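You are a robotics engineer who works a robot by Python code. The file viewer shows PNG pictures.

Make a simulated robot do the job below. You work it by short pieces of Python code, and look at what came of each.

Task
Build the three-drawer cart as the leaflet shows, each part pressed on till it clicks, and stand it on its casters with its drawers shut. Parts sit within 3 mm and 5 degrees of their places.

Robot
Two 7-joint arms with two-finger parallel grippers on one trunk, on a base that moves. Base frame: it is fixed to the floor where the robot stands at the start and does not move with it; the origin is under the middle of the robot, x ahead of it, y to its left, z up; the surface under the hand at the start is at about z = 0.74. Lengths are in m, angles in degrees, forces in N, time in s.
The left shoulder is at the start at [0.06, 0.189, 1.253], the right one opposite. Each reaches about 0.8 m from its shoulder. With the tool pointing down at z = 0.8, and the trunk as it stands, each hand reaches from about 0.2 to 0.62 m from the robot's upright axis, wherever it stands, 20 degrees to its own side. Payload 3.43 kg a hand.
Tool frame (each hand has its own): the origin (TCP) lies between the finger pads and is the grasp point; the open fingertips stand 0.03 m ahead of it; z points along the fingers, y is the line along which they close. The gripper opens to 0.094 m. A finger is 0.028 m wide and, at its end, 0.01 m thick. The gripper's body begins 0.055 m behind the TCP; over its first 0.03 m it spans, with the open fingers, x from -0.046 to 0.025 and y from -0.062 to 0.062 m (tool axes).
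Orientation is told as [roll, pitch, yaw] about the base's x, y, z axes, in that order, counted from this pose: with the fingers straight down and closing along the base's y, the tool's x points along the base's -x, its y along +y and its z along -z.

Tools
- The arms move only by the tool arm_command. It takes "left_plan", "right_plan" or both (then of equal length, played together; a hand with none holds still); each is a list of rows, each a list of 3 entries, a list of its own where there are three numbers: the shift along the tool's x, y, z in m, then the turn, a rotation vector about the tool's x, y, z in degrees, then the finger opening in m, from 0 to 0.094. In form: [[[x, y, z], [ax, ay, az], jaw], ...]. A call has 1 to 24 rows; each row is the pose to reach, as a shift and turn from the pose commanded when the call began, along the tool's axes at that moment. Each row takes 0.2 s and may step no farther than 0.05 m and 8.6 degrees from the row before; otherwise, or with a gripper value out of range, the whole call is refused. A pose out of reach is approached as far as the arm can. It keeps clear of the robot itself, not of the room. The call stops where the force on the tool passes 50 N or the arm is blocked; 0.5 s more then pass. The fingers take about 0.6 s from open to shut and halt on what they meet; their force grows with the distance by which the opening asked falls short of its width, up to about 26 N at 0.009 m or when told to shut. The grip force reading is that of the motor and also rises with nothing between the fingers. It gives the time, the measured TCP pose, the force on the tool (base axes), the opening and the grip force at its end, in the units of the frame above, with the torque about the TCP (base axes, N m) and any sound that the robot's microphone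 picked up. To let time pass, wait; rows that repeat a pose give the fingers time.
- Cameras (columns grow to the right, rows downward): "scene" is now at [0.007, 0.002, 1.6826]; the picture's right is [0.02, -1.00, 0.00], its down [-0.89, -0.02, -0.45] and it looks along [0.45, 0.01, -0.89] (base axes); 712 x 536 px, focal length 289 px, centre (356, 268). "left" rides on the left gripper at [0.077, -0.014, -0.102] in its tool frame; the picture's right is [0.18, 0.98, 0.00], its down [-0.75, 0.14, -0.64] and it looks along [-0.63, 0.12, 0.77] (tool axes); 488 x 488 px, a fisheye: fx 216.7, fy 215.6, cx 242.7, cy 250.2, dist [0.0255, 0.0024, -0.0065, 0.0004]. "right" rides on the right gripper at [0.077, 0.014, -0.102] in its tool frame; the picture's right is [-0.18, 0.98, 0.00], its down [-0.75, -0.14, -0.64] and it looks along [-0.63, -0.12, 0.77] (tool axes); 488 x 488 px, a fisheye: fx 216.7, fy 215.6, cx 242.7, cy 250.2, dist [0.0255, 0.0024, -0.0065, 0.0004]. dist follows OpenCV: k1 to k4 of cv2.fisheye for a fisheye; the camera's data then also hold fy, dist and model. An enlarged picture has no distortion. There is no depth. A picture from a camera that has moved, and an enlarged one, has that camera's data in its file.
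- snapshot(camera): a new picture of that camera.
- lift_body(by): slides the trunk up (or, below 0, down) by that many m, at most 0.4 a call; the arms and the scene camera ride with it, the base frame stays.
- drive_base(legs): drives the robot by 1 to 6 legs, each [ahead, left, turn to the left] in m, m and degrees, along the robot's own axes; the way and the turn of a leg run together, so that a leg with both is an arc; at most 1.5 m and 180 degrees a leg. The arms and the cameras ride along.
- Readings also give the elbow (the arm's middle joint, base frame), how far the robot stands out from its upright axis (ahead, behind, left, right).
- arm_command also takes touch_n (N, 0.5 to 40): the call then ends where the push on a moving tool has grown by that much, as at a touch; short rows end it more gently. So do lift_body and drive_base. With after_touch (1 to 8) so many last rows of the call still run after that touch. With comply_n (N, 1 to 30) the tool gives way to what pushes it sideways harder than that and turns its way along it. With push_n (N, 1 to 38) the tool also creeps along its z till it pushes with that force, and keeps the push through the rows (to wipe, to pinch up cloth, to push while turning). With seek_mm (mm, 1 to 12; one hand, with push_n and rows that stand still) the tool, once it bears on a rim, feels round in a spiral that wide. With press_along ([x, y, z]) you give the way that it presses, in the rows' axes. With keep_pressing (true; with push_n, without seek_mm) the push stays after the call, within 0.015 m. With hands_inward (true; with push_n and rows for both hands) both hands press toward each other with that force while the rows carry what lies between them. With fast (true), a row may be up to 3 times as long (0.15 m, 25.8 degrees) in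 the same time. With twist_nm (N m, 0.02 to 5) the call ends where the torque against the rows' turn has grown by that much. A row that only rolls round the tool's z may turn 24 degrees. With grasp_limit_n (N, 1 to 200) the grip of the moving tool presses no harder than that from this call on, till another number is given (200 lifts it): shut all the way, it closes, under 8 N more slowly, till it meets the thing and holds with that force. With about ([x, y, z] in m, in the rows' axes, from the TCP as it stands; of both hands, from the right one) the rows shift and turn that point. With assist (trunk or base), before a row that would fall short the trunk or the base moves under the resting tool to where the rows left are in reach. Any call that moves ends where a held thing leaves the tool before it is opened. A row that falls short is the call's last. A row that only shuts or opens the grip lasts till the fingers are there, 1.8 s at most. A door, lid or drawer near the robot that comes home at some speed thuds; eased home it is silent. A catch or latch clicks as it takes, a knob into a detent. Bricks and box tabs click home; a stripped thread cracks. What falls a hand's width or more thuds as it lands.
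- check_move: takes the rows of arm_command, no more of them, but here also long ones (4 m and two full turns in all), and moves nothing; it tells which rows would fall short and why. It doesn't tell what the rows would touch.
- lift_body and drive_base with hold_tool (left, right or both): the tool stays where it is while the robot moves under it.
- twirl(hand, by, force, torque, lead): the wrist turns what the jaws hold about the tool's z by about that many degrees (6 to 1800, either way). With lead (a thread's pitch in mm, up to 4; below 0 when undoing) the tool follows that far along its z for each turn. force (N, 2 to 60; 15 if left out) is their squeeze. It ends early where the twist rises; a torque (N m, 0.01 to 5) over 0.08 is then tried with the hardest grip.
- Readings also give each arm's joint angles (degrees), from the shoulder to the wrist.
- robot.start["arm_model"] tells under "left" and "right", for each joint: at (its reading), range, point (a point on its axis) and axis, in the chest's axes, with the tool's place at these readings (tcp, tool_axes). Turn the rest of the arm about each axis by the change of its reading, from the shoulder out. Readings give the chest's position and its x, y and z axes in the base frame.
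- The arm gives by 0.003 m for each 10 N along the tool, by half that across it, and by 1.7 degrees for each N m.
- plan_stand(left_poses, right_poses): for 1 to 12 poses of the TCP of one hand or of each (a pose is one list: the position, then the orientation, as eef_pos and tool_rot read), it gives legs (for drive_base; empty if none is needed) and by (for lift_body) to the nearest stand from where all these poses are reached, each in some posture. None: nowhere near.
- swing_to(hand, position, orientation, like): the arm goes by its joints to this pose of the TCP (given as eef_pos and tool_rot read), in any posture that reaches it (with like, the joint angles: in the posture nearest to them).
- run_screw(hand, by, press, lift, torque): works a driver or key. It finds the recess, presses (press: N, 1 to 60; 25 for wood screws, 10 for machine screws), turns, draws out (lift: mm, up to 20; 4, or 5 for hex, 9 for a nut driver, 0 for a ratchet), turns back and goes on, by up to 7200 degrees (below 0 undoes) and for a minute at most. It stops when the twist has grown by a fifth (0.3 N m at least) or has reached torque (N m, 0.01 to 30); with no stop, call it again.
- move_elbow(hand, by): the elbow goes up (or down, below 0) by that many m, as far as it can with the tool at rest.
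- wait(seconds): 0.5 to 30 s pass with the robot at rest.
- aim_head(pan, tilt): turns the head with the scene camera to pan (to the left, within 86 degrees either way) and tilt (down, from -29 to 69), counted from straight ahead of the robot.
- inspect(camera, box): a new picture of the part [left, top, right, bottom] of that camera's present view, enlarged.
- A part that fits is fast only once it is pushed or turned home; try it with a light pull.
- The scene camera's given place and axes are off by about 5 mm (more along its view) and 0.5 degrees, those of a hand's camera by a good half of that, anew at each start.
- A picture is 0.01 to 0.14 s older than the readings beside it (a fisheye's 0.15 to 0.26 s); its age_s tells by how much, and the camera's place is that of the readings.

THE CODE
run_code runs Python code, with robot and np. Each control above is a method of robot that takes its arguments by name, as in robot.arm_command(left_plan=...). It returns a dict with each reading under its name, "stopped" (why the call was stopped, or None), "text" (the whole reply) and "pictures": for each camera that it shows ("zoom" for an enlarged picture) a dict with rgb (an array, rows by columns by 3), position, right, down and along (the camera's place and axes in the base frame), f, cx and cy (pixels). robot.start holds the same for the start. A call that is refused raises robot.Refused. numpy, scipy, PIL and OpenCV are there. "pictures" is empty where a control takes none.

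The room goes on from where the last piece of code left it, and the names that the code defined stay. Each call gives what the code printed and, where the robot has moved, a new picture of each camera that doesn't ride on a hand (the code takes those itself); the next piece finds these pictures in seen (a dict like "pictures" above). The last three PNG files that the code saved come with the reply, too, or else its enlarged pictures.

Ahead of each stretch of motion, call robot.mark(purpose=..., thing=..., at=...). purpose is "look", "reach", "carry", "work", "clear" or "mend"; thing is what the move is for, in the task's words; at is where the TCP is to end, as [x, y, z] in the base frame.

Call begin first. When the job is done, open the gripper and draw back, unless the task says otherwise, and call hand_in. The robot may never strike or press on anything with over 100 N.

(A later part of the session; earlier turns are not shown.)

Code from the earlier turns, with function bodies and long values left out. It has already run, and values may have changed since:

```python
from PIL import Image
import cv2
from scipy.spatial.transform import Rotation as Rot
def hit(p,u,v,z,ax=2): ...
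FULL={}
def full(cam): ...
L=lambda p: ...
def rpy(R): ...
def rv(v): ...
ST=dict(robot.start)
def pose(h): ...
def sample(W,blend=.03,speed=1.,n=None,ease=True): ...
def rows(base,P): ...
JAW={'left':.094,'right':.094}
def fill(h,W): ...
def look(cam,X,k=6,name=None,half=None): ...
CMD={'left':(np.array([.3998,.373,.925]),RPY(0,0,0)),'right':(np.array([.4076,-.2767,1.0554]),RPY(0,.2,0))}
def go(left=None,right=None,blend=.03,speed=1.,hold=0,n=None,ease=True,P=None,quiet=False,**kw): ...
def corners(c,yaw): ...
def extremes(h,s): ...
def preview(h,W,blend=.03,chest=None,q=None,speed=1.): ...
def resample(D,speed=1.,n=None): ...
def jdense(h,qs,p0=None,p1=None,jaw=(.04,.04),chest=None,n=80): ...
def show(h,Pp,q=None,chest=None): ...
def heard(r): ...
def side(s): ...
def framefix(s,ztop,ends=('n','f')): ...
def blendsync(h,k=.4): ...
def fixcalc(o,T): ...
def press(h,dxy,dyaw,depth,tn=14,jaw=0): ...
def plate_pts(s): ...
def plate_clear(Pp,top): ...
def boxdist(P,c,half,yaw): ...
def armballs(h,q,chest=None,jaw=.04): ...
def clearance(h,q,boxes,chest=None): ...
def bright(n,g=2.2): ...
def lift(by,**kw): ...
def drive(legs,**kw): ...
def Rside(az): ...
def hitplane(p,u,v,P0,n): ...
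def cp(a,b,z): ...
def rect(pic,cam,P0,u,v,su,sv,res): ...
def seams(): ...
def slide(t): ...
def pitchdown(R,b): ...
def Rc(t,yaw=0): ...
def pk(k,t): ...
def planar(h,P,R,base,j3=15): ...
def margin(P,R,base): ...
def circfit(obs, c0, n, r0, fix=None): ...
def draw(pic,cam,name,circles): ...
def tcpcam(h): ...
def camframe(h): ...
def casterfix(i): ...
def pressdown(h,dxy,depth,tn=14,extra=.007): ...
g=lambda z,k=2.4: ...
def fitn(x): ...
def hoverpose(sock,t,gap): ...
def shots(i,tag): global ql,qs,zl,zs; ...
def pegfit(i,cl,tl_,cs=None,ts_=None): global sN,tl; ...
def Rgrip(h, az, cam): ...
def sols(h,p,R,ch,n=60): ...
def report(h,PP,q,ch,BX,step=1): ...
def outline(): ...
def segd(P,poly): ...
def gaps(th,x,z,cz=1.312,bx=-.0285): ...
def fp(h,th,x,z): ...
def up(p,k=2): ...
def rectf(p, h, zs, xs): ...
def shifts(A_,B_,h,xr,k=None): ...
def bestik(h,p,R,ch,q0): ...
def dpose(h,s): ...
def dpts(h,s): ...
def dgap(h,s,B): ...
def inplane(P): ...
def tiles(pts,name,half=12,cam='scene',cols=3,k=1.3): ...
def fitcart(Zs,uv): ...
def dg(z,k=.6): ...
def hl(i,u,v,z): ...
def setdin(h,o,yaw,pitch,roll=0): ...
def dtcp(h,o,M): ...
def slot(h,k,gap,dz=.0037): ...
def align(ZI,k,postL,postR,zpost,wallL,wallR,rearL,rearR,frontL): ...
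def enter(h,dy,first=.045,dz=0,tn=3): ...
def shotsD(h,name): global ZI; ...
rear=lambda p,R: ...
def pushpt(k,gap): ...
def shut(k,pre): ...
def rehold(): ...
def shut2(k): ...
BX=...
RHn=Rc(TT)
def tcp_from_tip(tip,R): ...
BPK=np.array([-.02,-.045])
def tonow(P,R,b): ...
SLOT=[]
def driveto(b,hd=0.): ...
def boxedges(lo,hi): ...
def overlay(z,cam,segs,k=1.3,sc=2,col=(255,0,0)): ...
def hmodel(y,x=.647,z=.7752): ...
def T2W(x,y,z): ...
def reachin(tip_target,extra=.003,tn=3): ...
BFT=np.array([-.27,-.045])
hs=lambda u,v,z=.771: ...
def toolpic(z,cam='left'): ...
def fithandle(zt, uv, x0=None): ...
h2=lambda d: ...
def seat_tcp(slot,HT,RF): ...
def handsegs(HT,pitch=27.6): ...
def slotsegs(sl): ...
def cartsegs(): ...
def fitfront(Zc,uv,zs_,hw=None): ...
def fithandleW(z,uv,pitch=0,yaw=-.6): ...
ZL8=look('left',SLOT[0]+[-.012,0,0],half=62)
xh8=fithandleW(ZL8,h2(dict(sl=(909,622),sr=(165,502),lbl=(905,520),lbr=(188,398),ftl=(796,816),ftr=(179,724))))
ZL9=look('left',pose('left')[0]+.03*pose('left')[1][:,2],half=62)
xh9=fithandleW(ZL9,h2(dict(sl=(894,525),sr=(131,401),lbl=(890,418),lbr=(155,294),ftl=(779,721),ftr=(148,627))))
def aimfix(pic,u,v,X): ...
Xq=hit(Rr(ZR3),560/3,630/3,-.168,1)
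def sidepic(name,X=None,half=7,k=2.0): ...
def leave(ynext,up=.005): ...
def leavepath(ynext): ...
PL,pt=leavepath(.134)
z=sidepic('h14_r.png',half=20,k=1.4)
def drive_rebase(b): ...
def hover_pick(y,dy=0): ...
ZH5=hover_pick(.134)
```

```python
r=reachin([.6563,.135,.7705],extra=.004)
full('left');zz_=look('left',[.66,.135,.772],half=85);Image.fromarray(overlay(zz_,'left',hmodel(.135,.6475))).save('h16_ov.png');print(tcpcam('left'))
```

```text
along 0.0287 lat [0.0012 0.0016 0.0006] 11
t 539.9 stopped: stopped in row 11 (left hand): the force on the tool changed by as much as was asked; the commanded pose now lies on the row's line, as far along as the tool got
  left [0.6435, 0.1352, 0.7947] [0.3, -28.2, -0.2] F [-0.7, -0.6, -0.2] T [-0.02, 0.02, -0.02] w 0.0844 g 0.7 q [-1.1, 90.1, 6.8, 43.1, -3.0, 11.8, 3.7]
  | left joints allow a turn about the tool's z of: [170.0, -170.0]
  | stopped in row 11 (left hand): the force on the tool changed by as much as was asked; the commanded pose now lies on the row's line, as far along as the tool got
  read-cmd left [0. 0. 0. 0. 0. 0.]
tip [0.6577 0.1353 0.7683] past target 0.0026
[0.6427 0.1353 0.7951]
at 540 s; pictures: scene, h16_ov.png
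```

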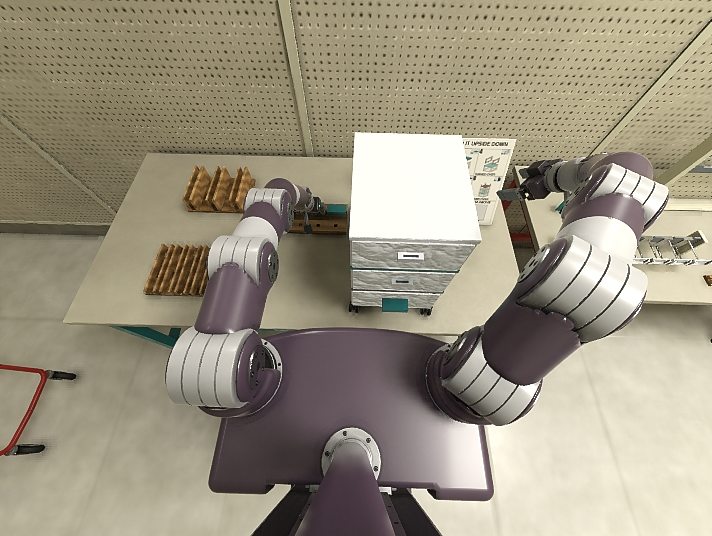

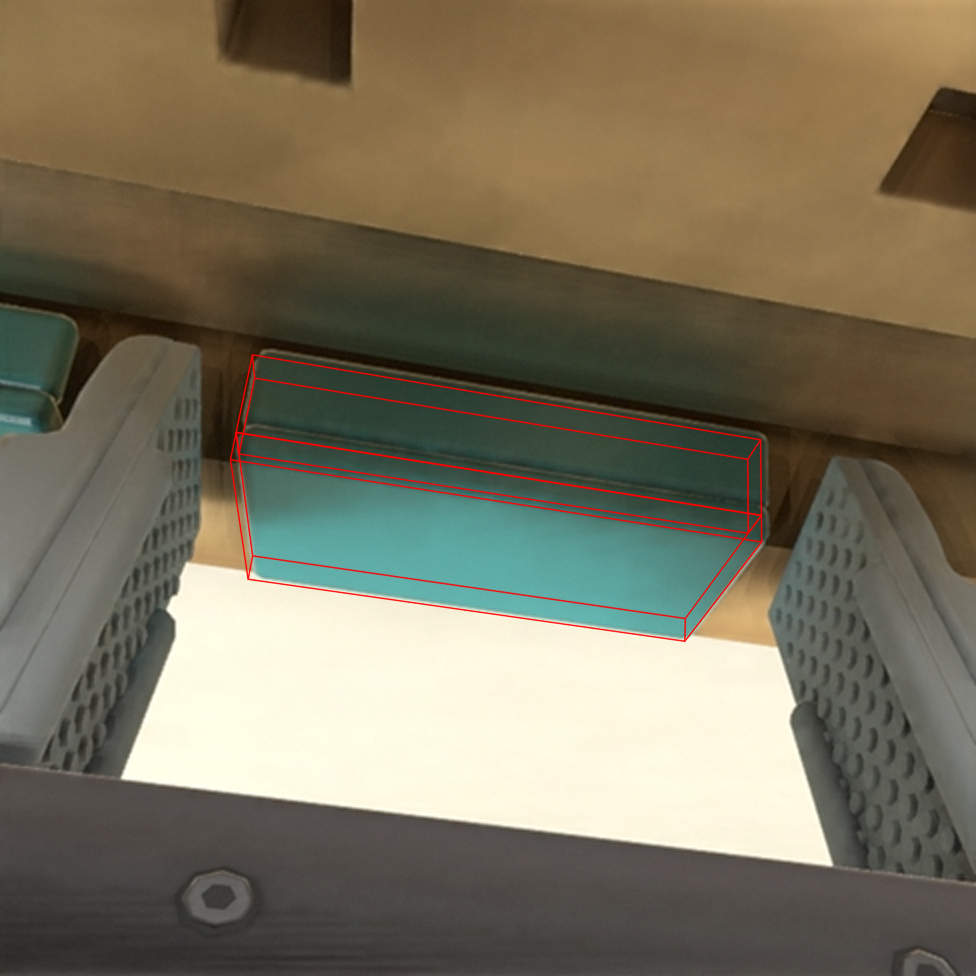

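```python
def grab_lift(ztravel,ytravel=.13):
    pc,Rc_=CMD['left']
    r=go(P={'left':[(pc,Rc_,.055)]})
    if not(.069<r['left_width']<.074): print('bad width');return None
    G_=pose('left');print('grip',G_[0],rpy(G_[1]))
    pre=[(pc+[0,0,z],Rc_,JAW['left']) for z in(.003,.008,.015,.024)]
    W_=fill('left',[(pc+[0,.002,.05],None,None),(np.array([.575,ytravel,ztravel]),Rc(16),None)])
    PL=pre+sample([pre[-1]]+W_[1:],blend=.02,speed=.9)
    return G_,PL
GRIP2,PL=grab_lift(.95)
robot.mark(purpose='carry',thing='second handle',at=[.231,-.155,1.034])
r=go(P={'left':PL},hold=1)
full('left');ZL10=look('left',pose('left')[0]+.035*pose('left')[1][:,2],half=62);ZT10=toolpic(ZL10);cam10=camframe('left')
Image.fromarray(overlay(ZL10,'left',[],k=1.2)).save('h17_l.png')
if .069<r['left_width']<.074: r=drive_rebase(BFT)
```

```text
t 540.4 stopped: None
  left [0.6436, 0.1353, 0.7947] [0.3, -28.2, -0.2] F [0.1, -1.5, -0.1] T [-0.04, -0.01, -0.02] w 0.0714 g 25.5 q [-1.1, 90.1, 6.7, 43.1, -2.9, 11.9, 3.5]
  | left_mean force: [-0.06, -0.29, 0.39]
  | right_mean force: [0.27, 0.33, 0.05]
  | left joints allow a turn about the tool's z of: [170.0, -170.0]
  read-cmd left [0.1 0.1 0.  0.  0.  0. ]
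grip [0.6436 0.1353 0.7947] [  0.3 -28.2  -0.2]
t 542.7 stopped: None
  left [0.5735, 0.1305, 0.9517] [0.3, -15.7, -0.1] F [0.0, 0.7, -0.1] T [0.02, 0.01, -0.03] w 0.0714 g 25.7 q [-1.7, 53.5, 13.9, 73.9, -1.3, 22.7, 2.5]
  | left joints allow a turn about the tool's z of: [170.0, -170.0]
  read-cmd left [-1.5  0.5  1.7  0.3  0.3 -0. ]
t 544.9 stopped: None
  left [0.3363, 0.1251, 0.9533] [0.2, -16.1, -0.1] F [-1.2, 0.5, 0.0] T [0.0, 0.02, 0.0] w 0.0714 g 25.8 q [-1.7, 53.5, 13.9, 73.9, -1.3, 22.7, 2.6]
  right [0.314, -0.4844, 1.0467] [-17.8, -35.5, 53.9] F [0.1, -0.4, -0.2] T [0.0, 0.01, 0.02] w 0.0802 g 0.1 q [37.1, 36.7, 45.3, 42.4, 49.9, 46.8, -117.8]
base [-0.2664 -0.0504  0.2   ] [array([0.2, 2.8, 3.3]), array([3.6, 0.4, 2.3])]
at 545 s; pictures: scene, h17_l.png
```

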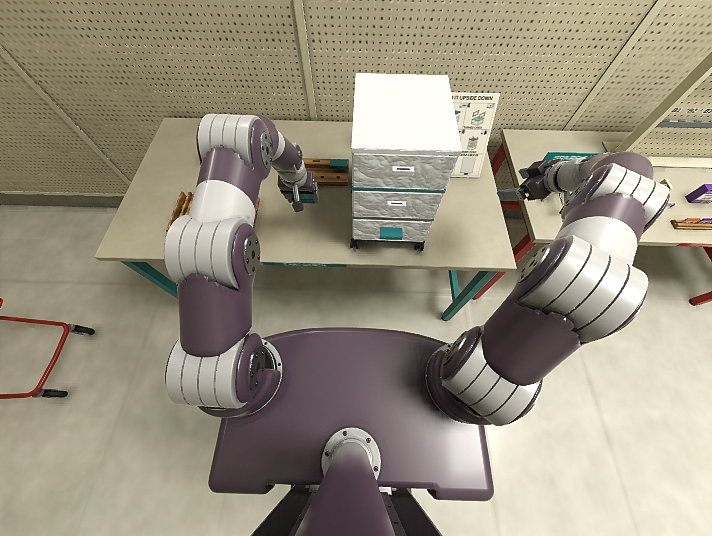

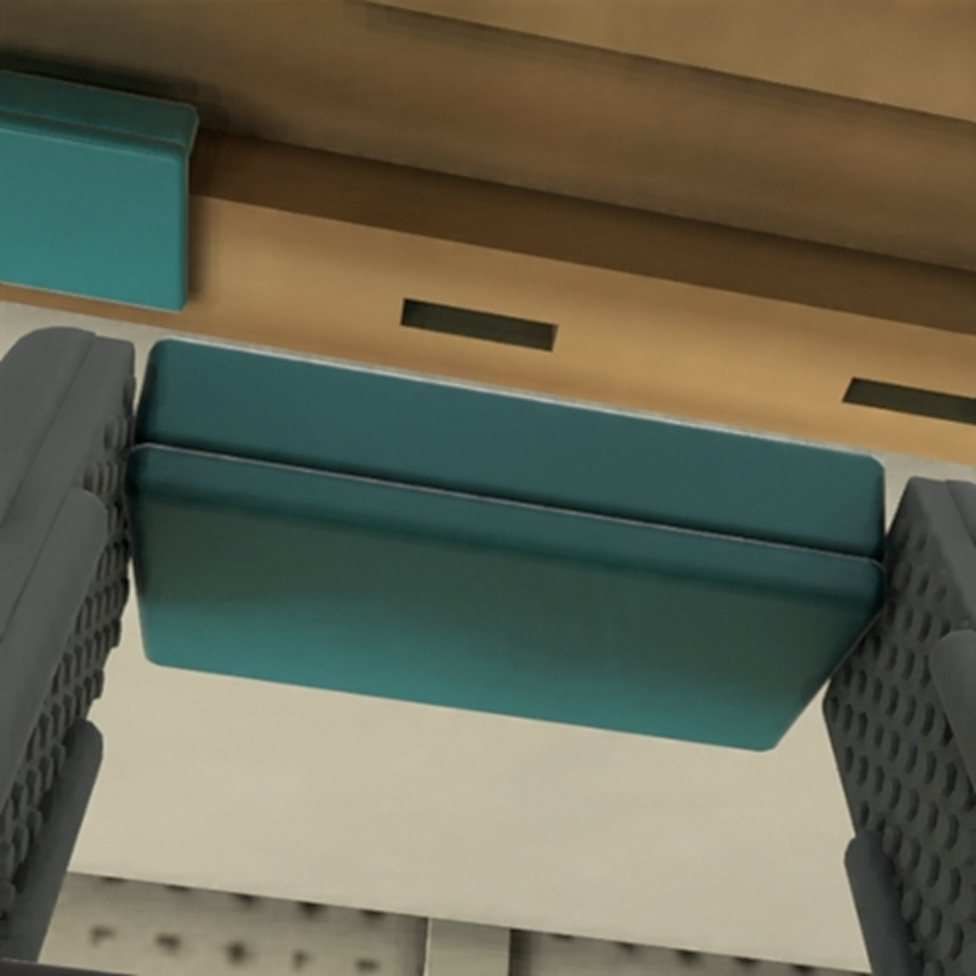

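```python
x10=fithandle(ZT10,h2(dict(sl=(887,562),sr=(131,442),lbl=(884,459),lbr=(154,335),ftl=(773,754),ftr=(148,662))))
RF=Rc(28.1,-.55)
def carry(HV):
    p_,R_=pose('left');CMD['left']=(p_+[.001,0,0],CMD['left'][1])
    z0=p_[2];W_=fill('left',[([.205,.075,z0+.65*(HV[2]-z0)],Rc(5),None),([.185,-.06,HV[2]+.003],Rc(14),None),([.195,HV[1],HV[2]+.003],Rc(26,-.5),None),(HV,RF,None)])
    PL=sample(W_,blend=[.06,.05,.025],speed=.9)
    report('left',PL,np.array(ST['left_joint angles']),None,BX,step=1)
    rc=robot.check_move(left_plan=rows(CMD['left'],PL));print(rc['text']);return PL,rc
HV=np.array([.2305,-.1548,.907+.126+.018])
PL,rc=carry(HV)
if 'every row is in reach' in rc['text']:
    r=go(P={'left':PL},hold=2)
    Xq2=Xq+[.001,0,.126]
    ZR6=sidepic('h18_r.png',Xq2,half=10,k=1.6)
    full('left');ZL11=look('left',pose('left')[0]+.03*pose('left')[1][:,2],half=62);Image.fromarray(overlay(ZL11,'left',[],k=1.1)).save('h18_l.png')
```

```text
handle in tool [ 0.0066  0.0016  0.0212 26.208 ] res [-0.5  1.6  0.6 -0.4 -0.1 -0.1  1.1 -1.   0.2  0.3 -1.6 -0.4]
[0.318 0.118 0.963] [-3. 50. 15. 78. -1. 23.  4.] 0.000 cart 0.086(body) brk 0.184(body) table 0.270(body) tip 0.149 0.252 0.194
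[0.282 0.104 0.98 ] [-5. 43. 16. 85. -2. 24.  6.] 0.000 cart 0.073(body) brk 0.171(body) table 0.289(body) tip 0.135 0.234 0.211
[0.246 0.09  0.997] [-7. 37. 18. 91. -2. 25.  8.] 0.000 cart 0.058(body) brk 0.157(body) table 0.308(body) tip 0.122 0.219 0.228
[0.216 0.066 1.014] [-10.  32.  19.  97.  -3.  26.  13.] 0.000 cart 0.038(body) brk 0.133(body) table 0.327(body) tip 0.109 0.198 0.244
[0.199 0.031 1.029] [-16.  28.  19. 100.  -5.  26.  20.] 0.000 cart 0.034(body) brk 0.100(body) table 0.342(body) tip 0.091 0.168 0.259
[ 0.193 -0.009  1.04 ] [-22.  26.  19. 100.  -9.  25.  30.] 0.000 cart 0.043(body) brk 0.064(body) table 0.353(body) tip 0.076 0.133 0.271
[ 0.188 -0.05   1.049] [-29.  26.  19.  99. -16.  25.  42.] 0.000 cart 0.050(body) brk 0.039(body) table 0.361(body) tip 0.075 0.099 0.280
[ 0.189 -0.091  1.054] [-35.  27.  20.  96. -25.  25.  56.] 0.000 cart 0.055(body) brk 0.040(body) table 0.363(body) tip 0.072 0.069 0.285
[ 0.193 -0.133  1.054] [-41.  28.  22.  90. -36.  25.  71.] 0.000 cart 0.056(body) brk 0.042(body) table 0.360(body) tip 0.065 0.051 0.286
[ 0.214 -0.155  1.052] [-42.  32.  22.  84. -42.  27.  77.] 0.000 cart 0.040(body) brk 0.026(body) table 0.353(body) tip 0.042 0.028 0.286
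[ 0.23  -0.155  1.051] [-41.  34.  22.  82. -42.  27.  76.] 0.000 cart 0.025(body) brk 0.010(body) table 0.349(body) tip 0.025 0.011 0.285
every row is in reach
t 547.7 stopped: None
  left [0.2287, -0.1545, 1.0511] [0.2, -28.2, -0.8] F [0.6, -0.4, 0.1] T [0.01, 0.0, 0.03] w 0.0714 g 26.3 q [-41.0, 32.6, 23.9, 81.2, -43.0, 26.6, 76.4]
  | left_mean force: [0.63, 0.23, 0.08]
  | right_mean force: [0.09, -0.12, -0.2]
  | left joints allow a turn about the tool's z of: [250.0, -100.0]
  read-cmd left [-1.8  0.3  0.1  0.2 -0.1 -0.2]
at 548 s; pictures: scene, h18_r.png, h18_l.png
```

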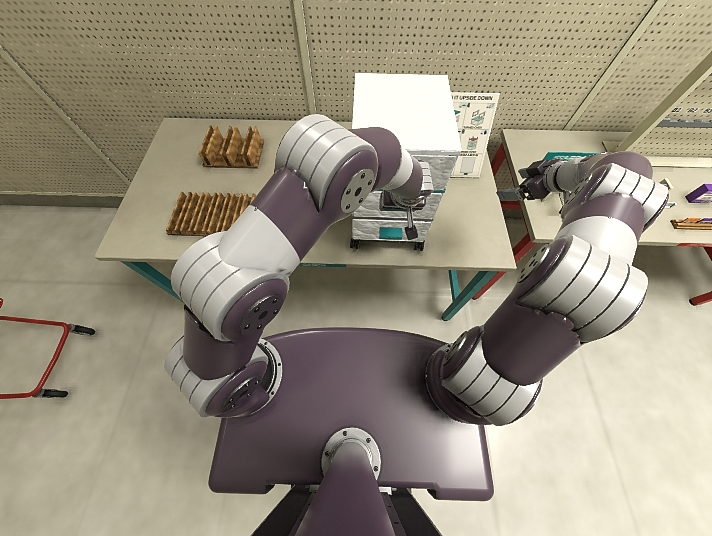

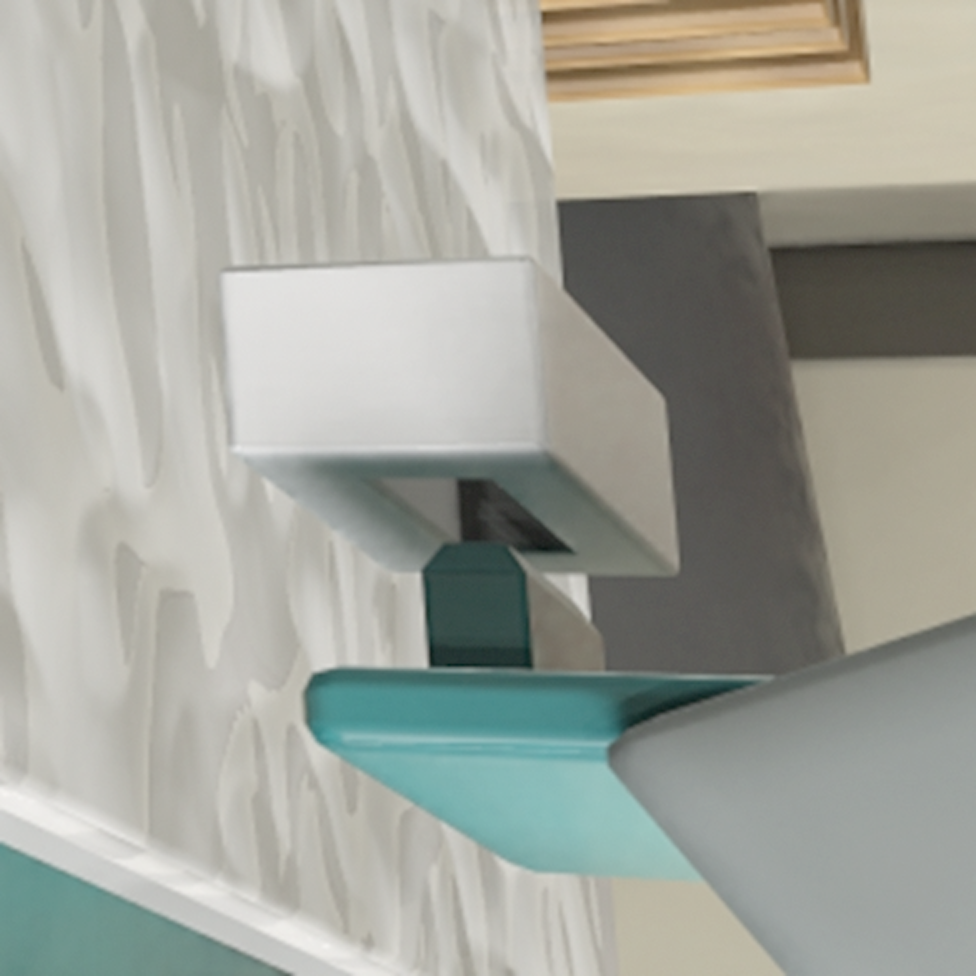

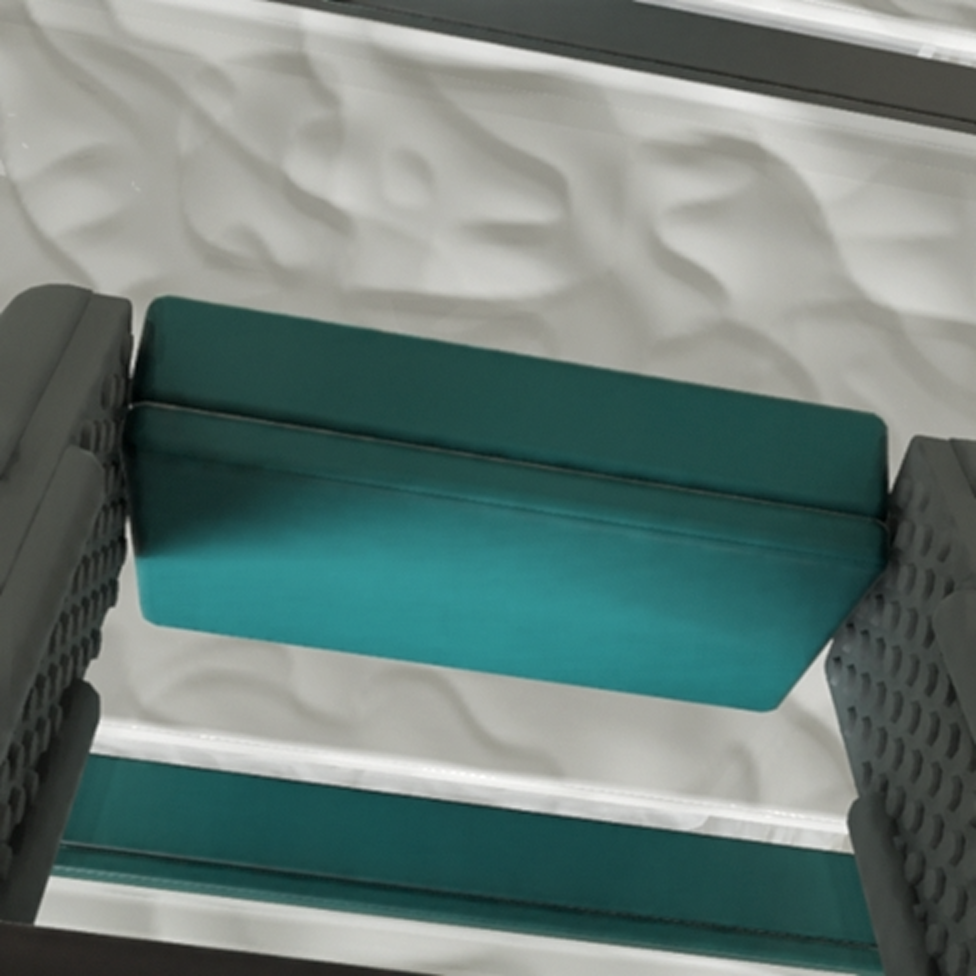

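```python
# pattern point (small round dimple) relative to the slot, from picture 8 where the bracket was visible
a8=hit(L(ZL8),439/2-.25,284/2-.25,xh8[0]+.0345+.0005,0)
a_=hit(L(ZL8),748/2-.25,491/2-.25,a8[0]-.0152,0);b_=hit(L(ZL8),310/2-.25,414/2-.25,a8[0]-.0152,0)
DIM=a8[1]-(a_[1]+b_[1])/2;print('dimple from bracket middle',DIM,a8,a_,b_)
a9=hit(L(ZL9),417/2-.25,192/2-.25,xh9[0]+.0345-.0003,0);print('first handle at rim: dy to go',a9[1]-DIM-(xh9[1]-.0002))
xh11=fithandleW(ZL11,h2(dict(sl=(890,522),sr=(128,401),lbl=(886,415),lbr=(153,292),ftl=(777,715),ftr=(146,622))))
a11=hit(L(ZL11),410/2-.25,180/2-.25,xh11[0]+.0345+.0038,0);print('dy to go',a11[1]-DIM-(xh11[1]-.0002),'dz check',a11[2]-xh11[2],a9[2]-xh9[2])
```

```text
dimple from bracket middle -0.012984784599142873 [ 0.2692 -0.1636  0.8301] [ 0.254  -0.1254  0.867 ] [ 0.254  -0.1758  0.8663]
first handle at rim: dy to go 0.00027026614086542167
handle [ 0.2327 -0.1534  1.0286 -0.5706 -0.5635] res [ 0.2  0.7  0.6  1.3  1.  -0.4 -0.4  0.1 -0.8 -2.1 -1.  -0.1 -1.7]
dy to go -0.0005276408664084964 dz check -0.07020874872238936 -0.06602448127526628
at 548 s; pictures: none, as the robot has not moved
```

```python
def insert(dxy,above):
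    pc,Rc_=CMD['left'];zr=pose('left')[0][2];pc=pc+np.r_[dxy,0]
    zs_=[above*.25,above*.6]+list(np.arange(above+.001,above+.0075,.002))
    r=go(P={'left':[(pc-[0,0,z],Rc_,JAW['left']) for z in zs_]},touch_n=6)
    print('in %.4f'%(zr-pose('left')[0][2]-above),r.get('heard'))
    if not r['stopped']:
        r=go(P={'left':[(pc-[0,0,above+z],Rc_,JAW['left']) for z in np.arange(.009,.0171,.002)]},touch_n=13)
        print('in %.4f'%(zr-pose('left')[0][2]-above),r.get('heard'))
    return r
robot.mark(purpose='work',thing='second handle',at=[.231,-.155,1.034])
r=insert((.002,-.0003),.0046)
z=sidepic('h19_r.png',Xq2,half=20,k=1.4)
```

```text
t 549.3 stopped: None
  left [0.2318, -0.1543, 1.0372] [0.3, -28.1, -0.7] F [-0.3, 0.1, 0.0] T [0.0, 0.0, 0.01] w 0.0714 g 25.9 q [-40.8, 34.2, 24.7, 79.8, -44.2, 25.9, 77.8]
  | left joints allow a turn about the tool's z of: [250.0, -100.0]
  read-cmd left [-0.7  0.8 -2.2  0.3 -0.  -0. ]
in 0.0093 None
t 550.6 stopped: None
  left [0.233, -0.1543, 1.0331] [0.2, -28.5, -0.7] F [-2.2, 1.9, 11.5] T [0.13, -0.2, 0.08] w 0.0714 g 26.2 q [-41.0, 34.5, 25.7, 79.1, -46.2, 25.5, 80.0]
  | left joints allow a turn about the tool's z of: [250.0, -100.0]
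  | heard: snap
  read-cmd left [ 0.5  0.8  3.7  0.2 -0.4 -0.1]
in 0.0134 snap
at 551 s; pictures: scene, h19_r.png
```

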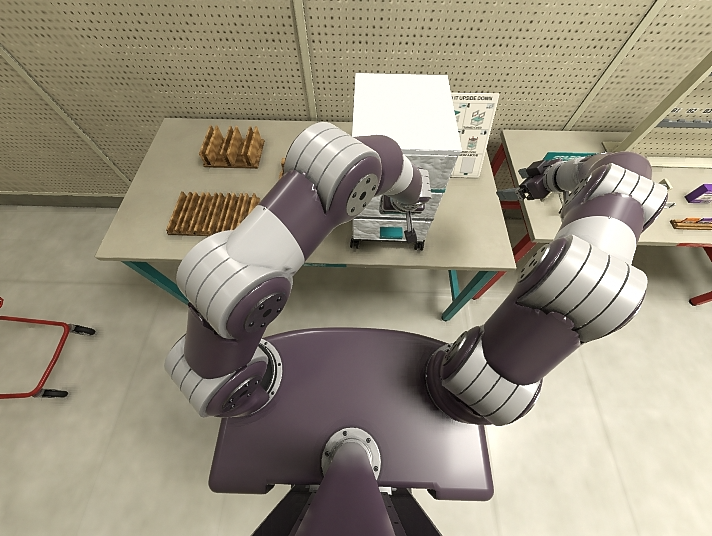

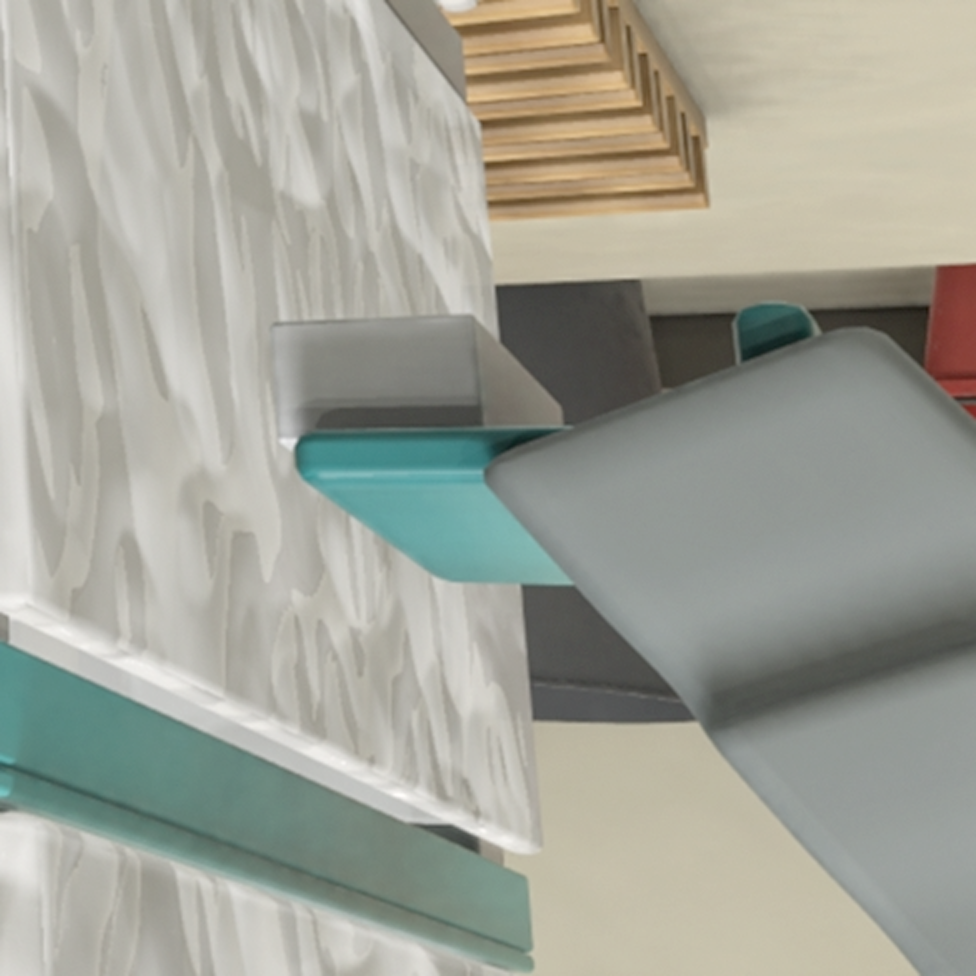

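```python
robot.mark(purpose='clear',thing='second handle',at=[.35,.1,.865])
pc,Rc_=CMD['left'];pn=pc+[0,0,.0045]
go(P={'left':[(pn,Rc_,JAW['left']),(pn,Rc_,.084)]})
CMD['left']=(pose('left')[0],CMD['left'][1])
PL,pt=leavepath(.10)
report('left',PL,np.array(ST['left_joint angles']),None,BX,step=2)
r=go(P={'left':PL},hold=1)
full('scene');z=look('scene',SLOT[1]+[-.01,0,-.05],half=40);Image.fromarray(overlay(z,'scene',[],k=1.2)).save('h20_s.png')
z=sidepic('h20_r.png',Xq2,half=30,k=1.2)
robot.mark(purpose='reach',thing='third handle',at=[.643,.04,.797])
r=drive_rebase(BPK+[.005,0])
```

```text
t 551.6 stopped: None
  left [0.2324, -0.1541, 1.0316] [0.2, -28.0, -0.8] F [0.1, -0.4, 0.9] T [-0.04, 0.0, 0.03] w 0.0845 g 0.0 q [-40.8, 34.5, 25.4, 79.4, -45.1, 25.4, 78.8]
  | left joints allow a turn about the tool's z of: [250.0, -100.0]
  read-cmd left [-0.1  1.  -2.3  0.2  0.1 -0.2]
[ 0.22  -0.154  1.041] [-42.  32.  26.  81. -46.  26.  80.] 0.000 cart 0.035(body) brk 0.020(body) table 0.339(body) tip 0.035 0.021 0.274
[ 0.194 -0.129  1.055] [-40.  28.  23.  90. -32.  26.  67.] 0.000 cart 0.054(body) brk 0.040(body) table 0.361(body) tip 0.065 0.051 0.287
[ 0.183 -0.043  1.045] [-28.  25.  20.  99. -13.  25.  39.] 0.000 cart 0.053(body) brk 0.045(body) table 0.359(body) tip 0.081 0.108 0.277
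[0.191 0.034 1.003] [-16.  30.  21.  99.  -4.  24.  19.] 0.000 cart 0.040(body) brk 0.104(body) table 0.319(body) tip 0.100 0.174 0.234
[0.237 0.082 0.949] [-8. 42. 21. 89. -2. 22. 10.] 0.000 cart 0.050(body) brk 0.148(body) table 0.261(body) tip 0.116 0.211 0.179
[0.307 0.093 0.897] [-6. 58. 18. 72. -3. 20.  8.] 0.000 cart 0.062(body) brk 0.160(body) table 0.205(body) tip 0.124 0.226 0.127
[0.349 0.1   0.865] [-4. 69. 14. 61. -3. 21.  7.] 0.000 cart 0.069(body) brk 0.168(body) table 0.171(body) tip 0.131 0.246 0.096
t 554.7 stopped: None
  left [0.3469, 0.1001, 0.8662] [0.1, -15.7, -0.2] F [0.6, 0.4, 0.4] T [-0.02, 0.0, 0.02] w 0.0845 g 0.2 q [-4.6, 67.3, 15.6, 60.9, -3.7, 20.4, 7.7]
  | left joints allow a turn about the tool's z of: [180.0, -160.0]
  read-cmd left [-1.8  0.1  1.2  0.1  0.3 -0.2]
t 557.3 stopped: None
  left [0.5968, 0.1044, 0.8665] [0.2, -15.8, -0.2] F [0.4, -0.3, -0.2] T [0.05, 0.0, 0.02] w 0.0845 g 0.1 q [-4.6, 67.3, 15.7, 60.9, -3.7, 20.3, 7.7]
  right [0.5642, -0.4798, 1.0459] [-17.8, -35.5, 53.9] F [-0.5, 0.5, -0.1] T [0.0, 0.0, 0.0] w 0.0802 g 0.0 q [37.1, 36.7, 45.3, 42.4, 49.9, 46.9, -117.8]
base [-0.0151 -0.0388  0.1   ] [array([-3.4, -6.1,  1.5]), array([ 3.3, -5.6,  1.5])]
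at 557 s; pictures: scene, h20_s.png, h20_r.png
```

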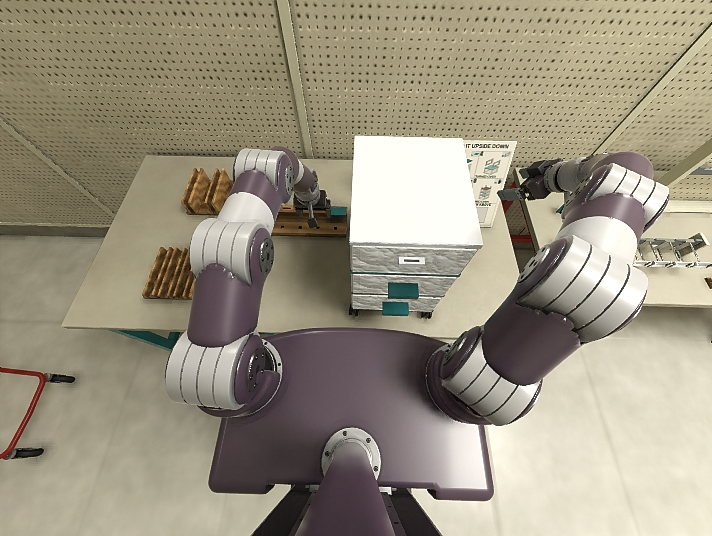

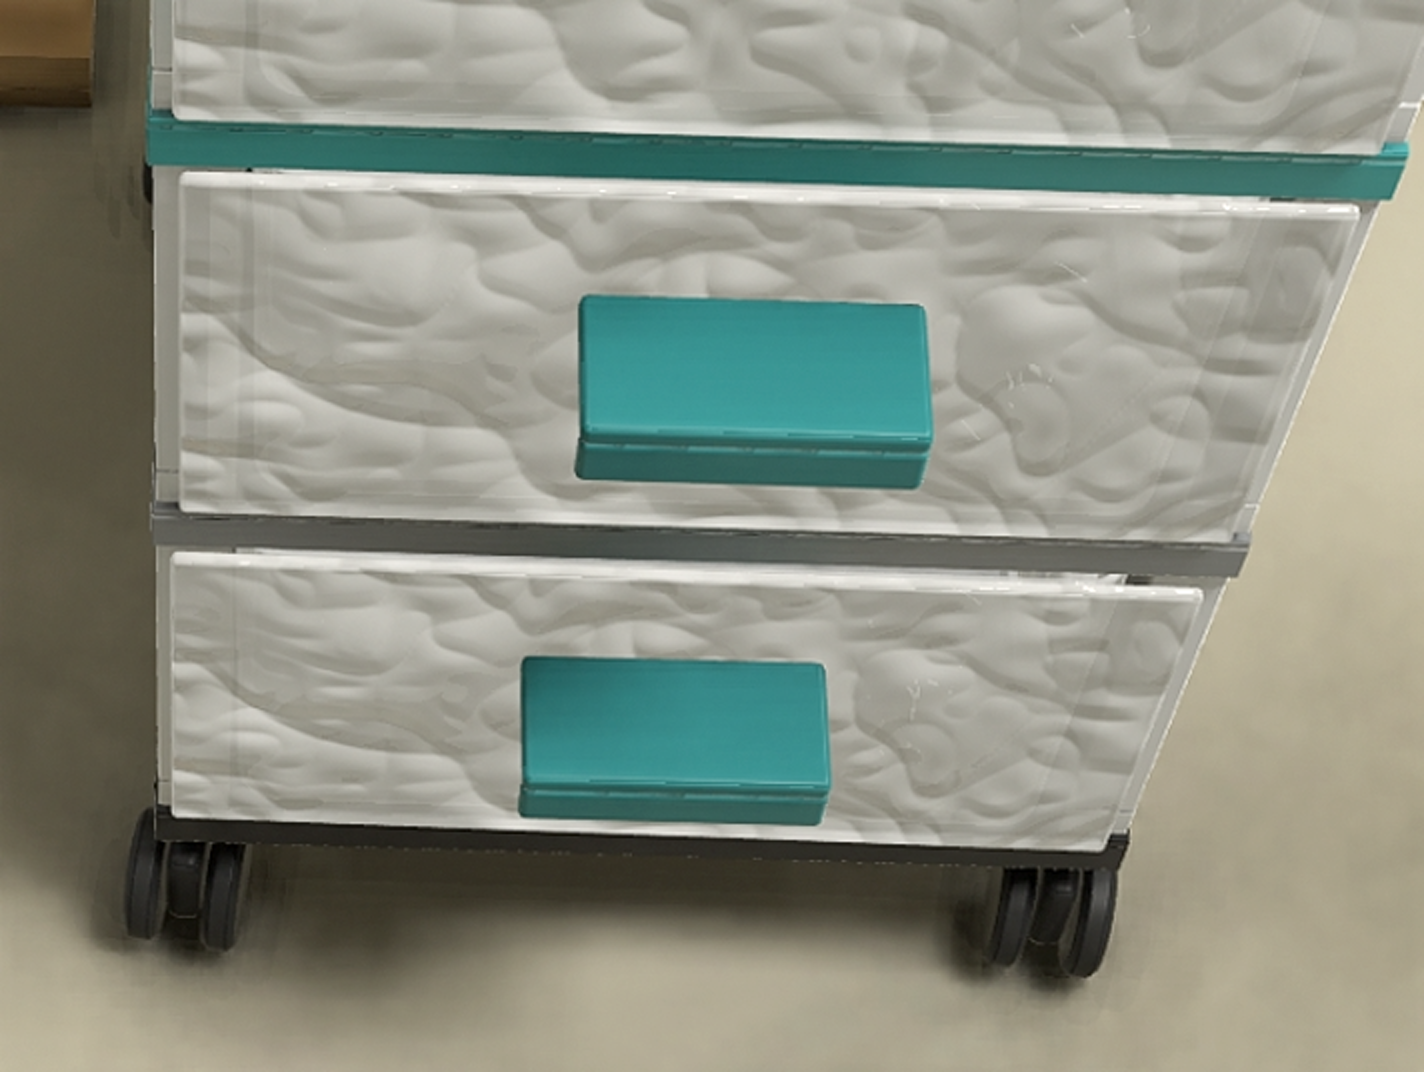

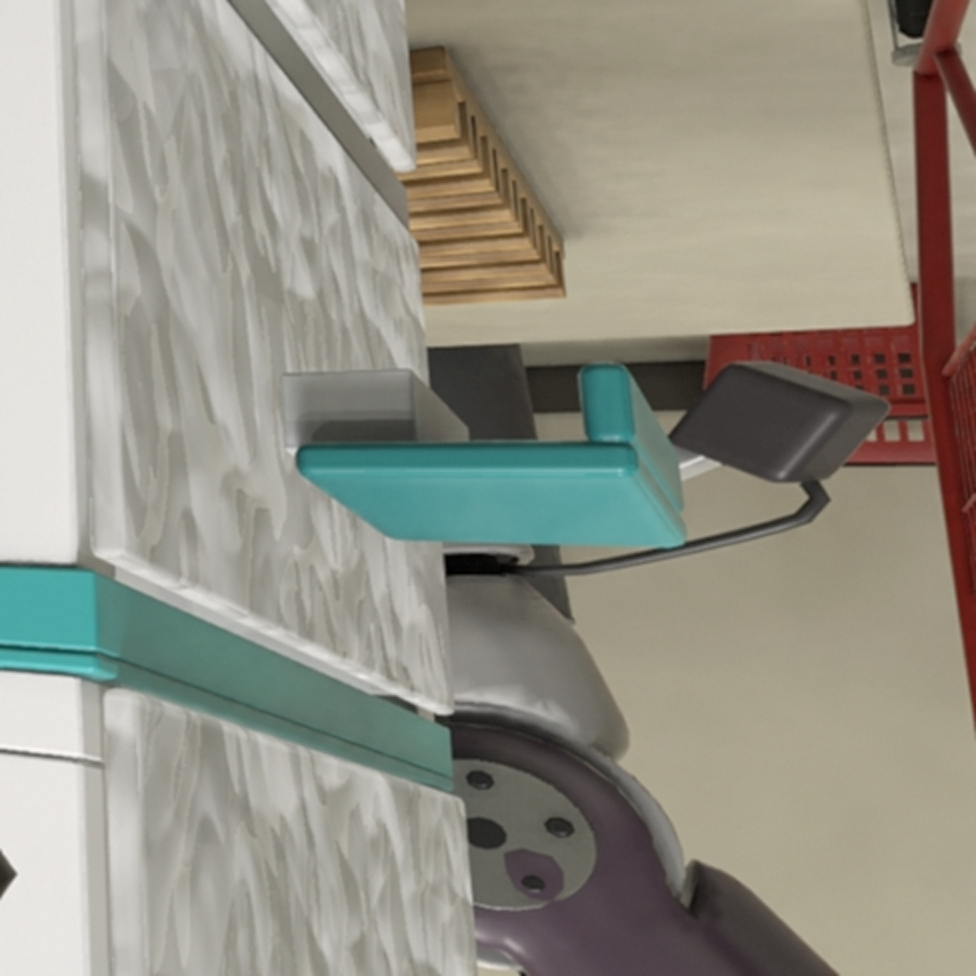

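```python
ZH6=hover_pick(.0395,dy=.006)
Image.fromarray(overlay(ZH6,'left',hmodel(.0395,.6478))).save('h21_ov.png')
print(tcpcam('left'),clearance('left',np.array(ST['left_joint angles']),BX))
full('scene');z=look('scene',[.55,0,.93],half=34);Image.fromarray(overlay(z,'scene',[],k=1.3)).save('h21_s.png')
Image.fromarray(cv2.resize(g(FULL['left'],1.2),None,fx=2,fy=2,interpolation=cv2.INTER_CUBIC)).save('h21_l.png')
```

```text
[  0.     -16.       0.0271]
t 558.3 stopped: None
  left [0.6297, 0.0447, 0.8237] [0.0, -27.9, 0.0] F [0.6, -0.2, 0.0] T [0.04, 0.05, -0.01] w 0.0845 g 0.1 q [-11.4, 75.9, 21.3, 45.8, -29.3, 10.9, 38.9]
  | left_mean force: [1.46, 0.14, -0.13]
  | right_mean force: [-0.04, -0.18, 0.19]
  | left joints allow a turn about the tool's z of: [220.0, -150.0]
  read-cmd left [-0.6 -0.8  2.   0.   0.1  0. ]
[0.6294 0.0465 0.8221] cart 0.018(body) brk 0.173(mid) table 0.119(cam)
at 558 s; pictures: scene, h21_ov.png, h21_s.png, h21_l.png
```

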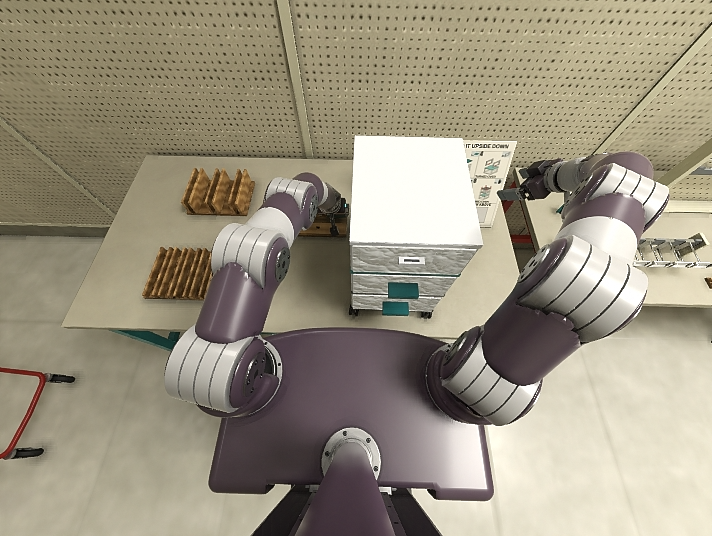

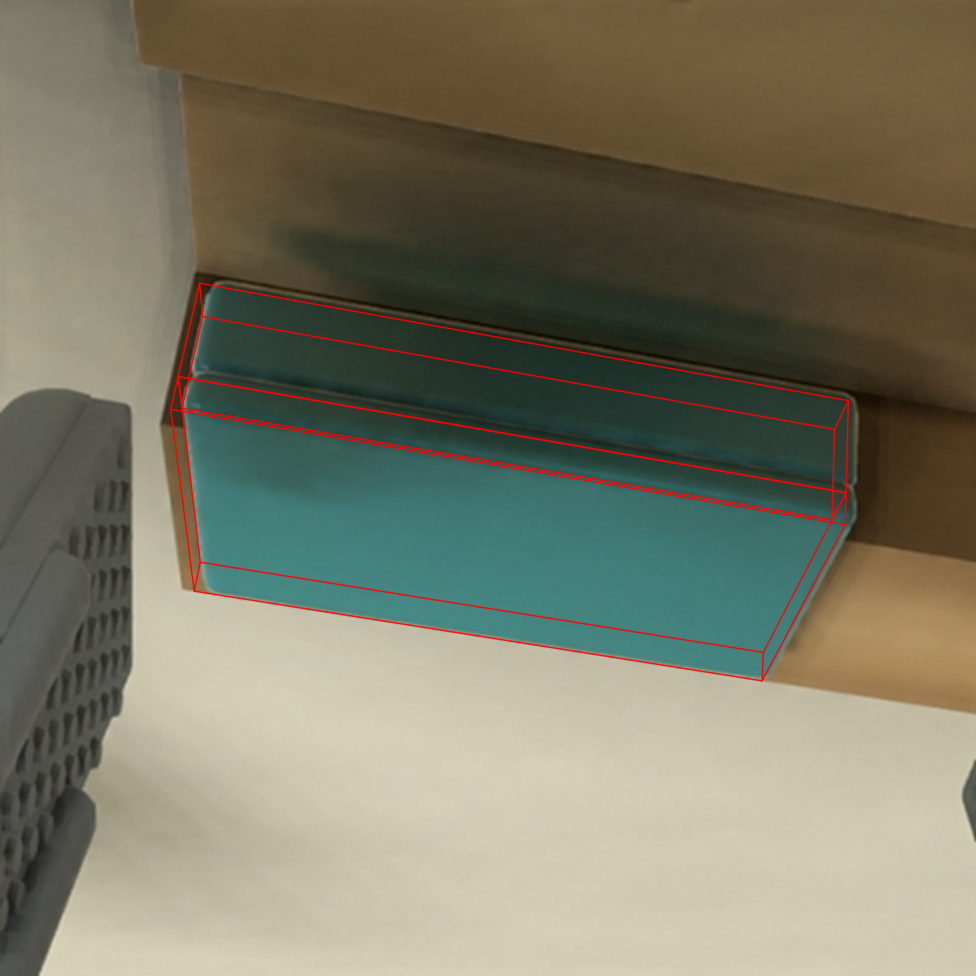

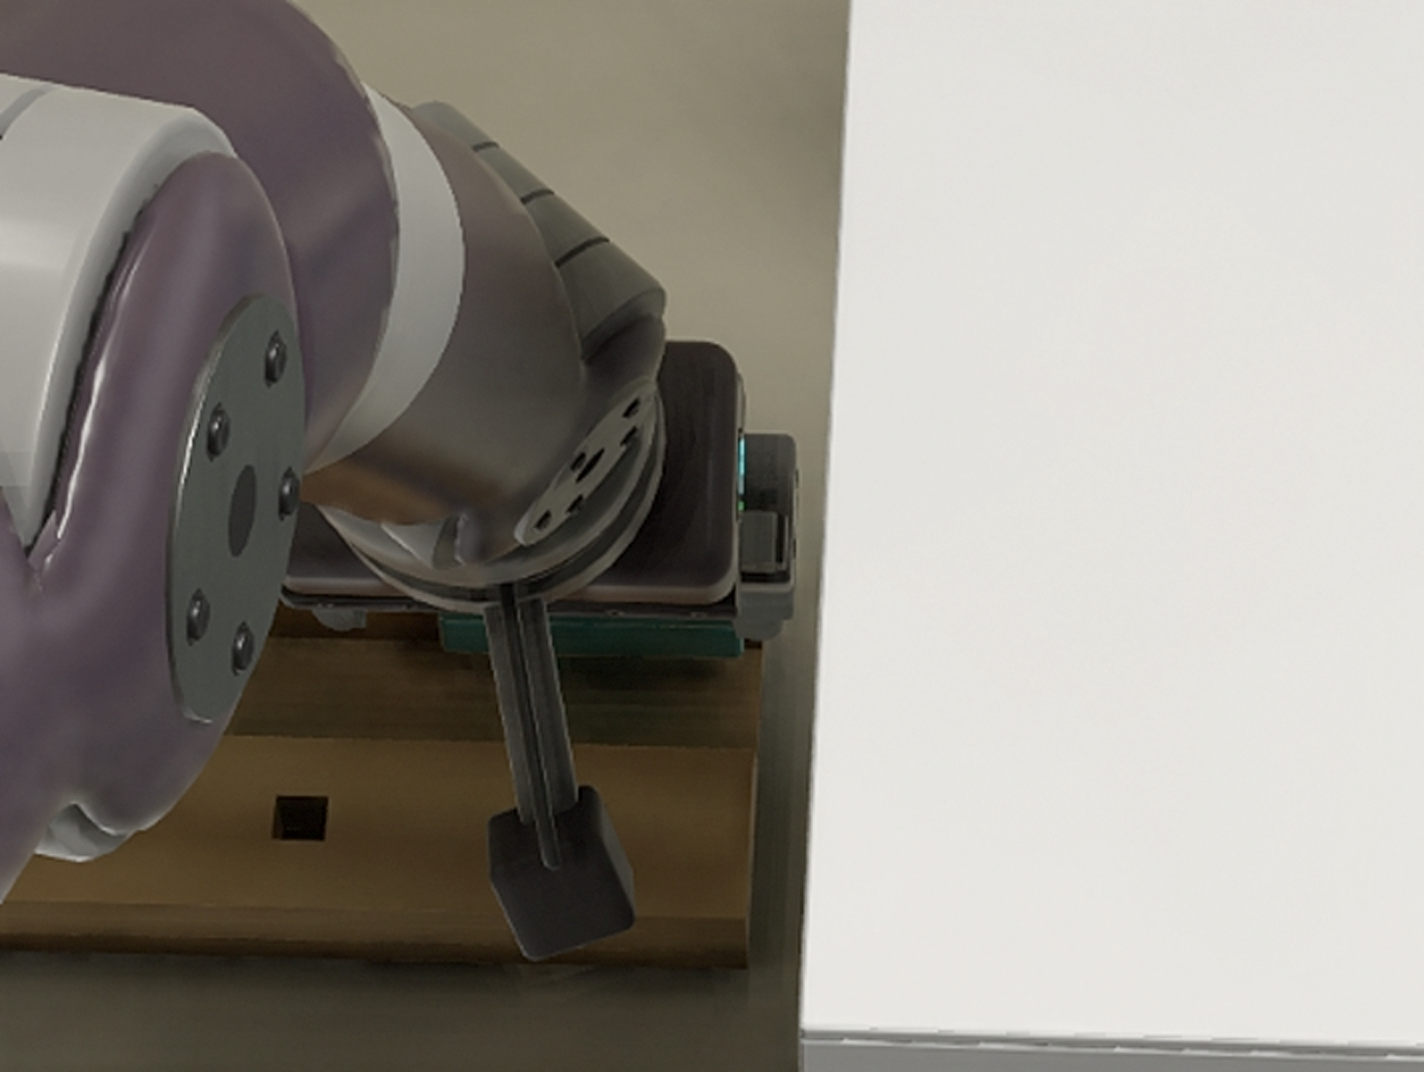

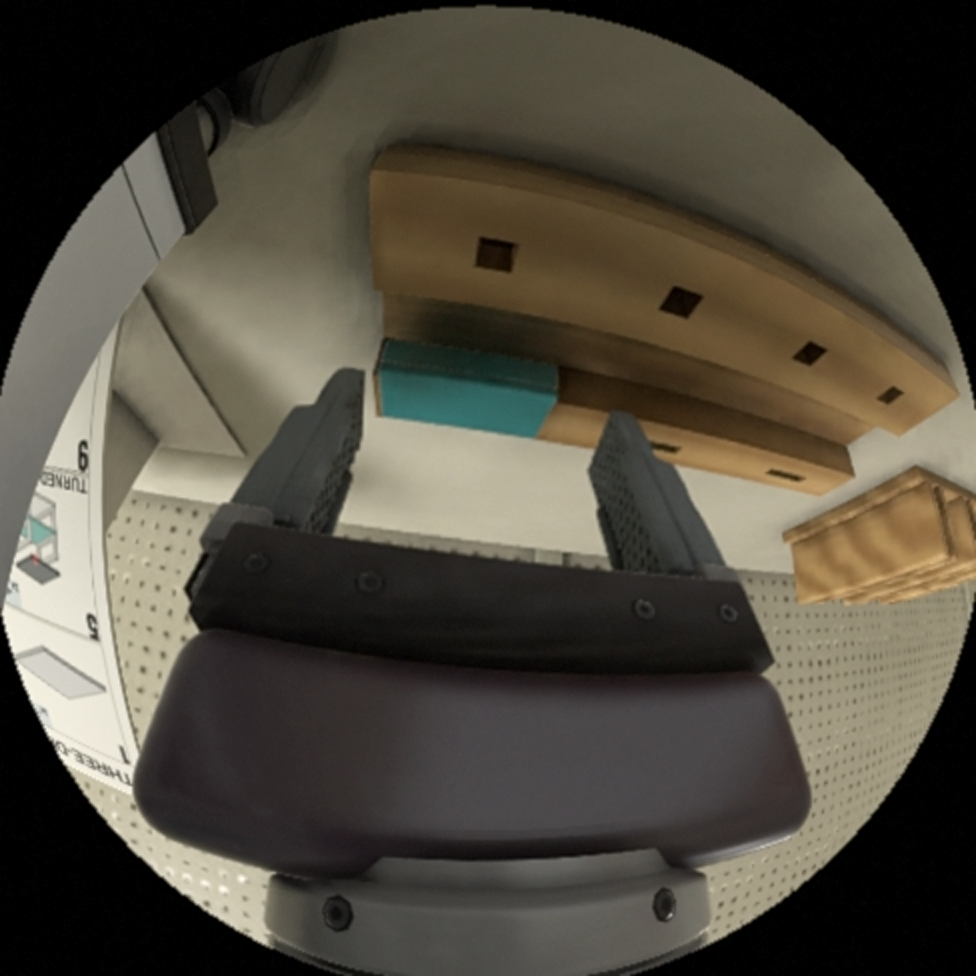

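```python
r=reachin([.6565,.0387,.7715],extra=.005)
full('left');zz_=look('left',[.66,.0405,.772],half=85);Image.fromarray(overlay(zz_,'left',hmodel(.0405,.6475))).save('h22_ov.png');print(tcpcam('left'))
```

```text
along 0.0287 lat [-0.0007 -0.006  -0.0004] 11
t 561.1 stopped: stopped in row 11 (left hand): the force on the tool changed by as much as was asked; the commanded pose now lies on the row's line, as far along as the tool got
  left [0.6423, 0.0405, 0.794] [0.1, -27.9, 0.0] F [-0.3, -1.3, 0.6] T [-0.01, 0.04, 0.03] w 0.0845 g 0.2 q [-11.8, 87.9, 12.4, 39.0, -22.9, 14.3, 32.7]
  | left joints allow a turn about the tool's z of: [210.0, -150.0]
  | stopped in row 11 (left hand): the force on the tool changed by as much as was asked; the commanded pose now lies on the row's line, as far along as the tool got
  read-cmd left [0. 0. 0. 0. 0. 0.]
tip [0.6563 0.0406 0.7675] past target 0.0035
[0.6436 0.0403 0.7936]
at 561 s; pictures: scene, h22_ov.png
```

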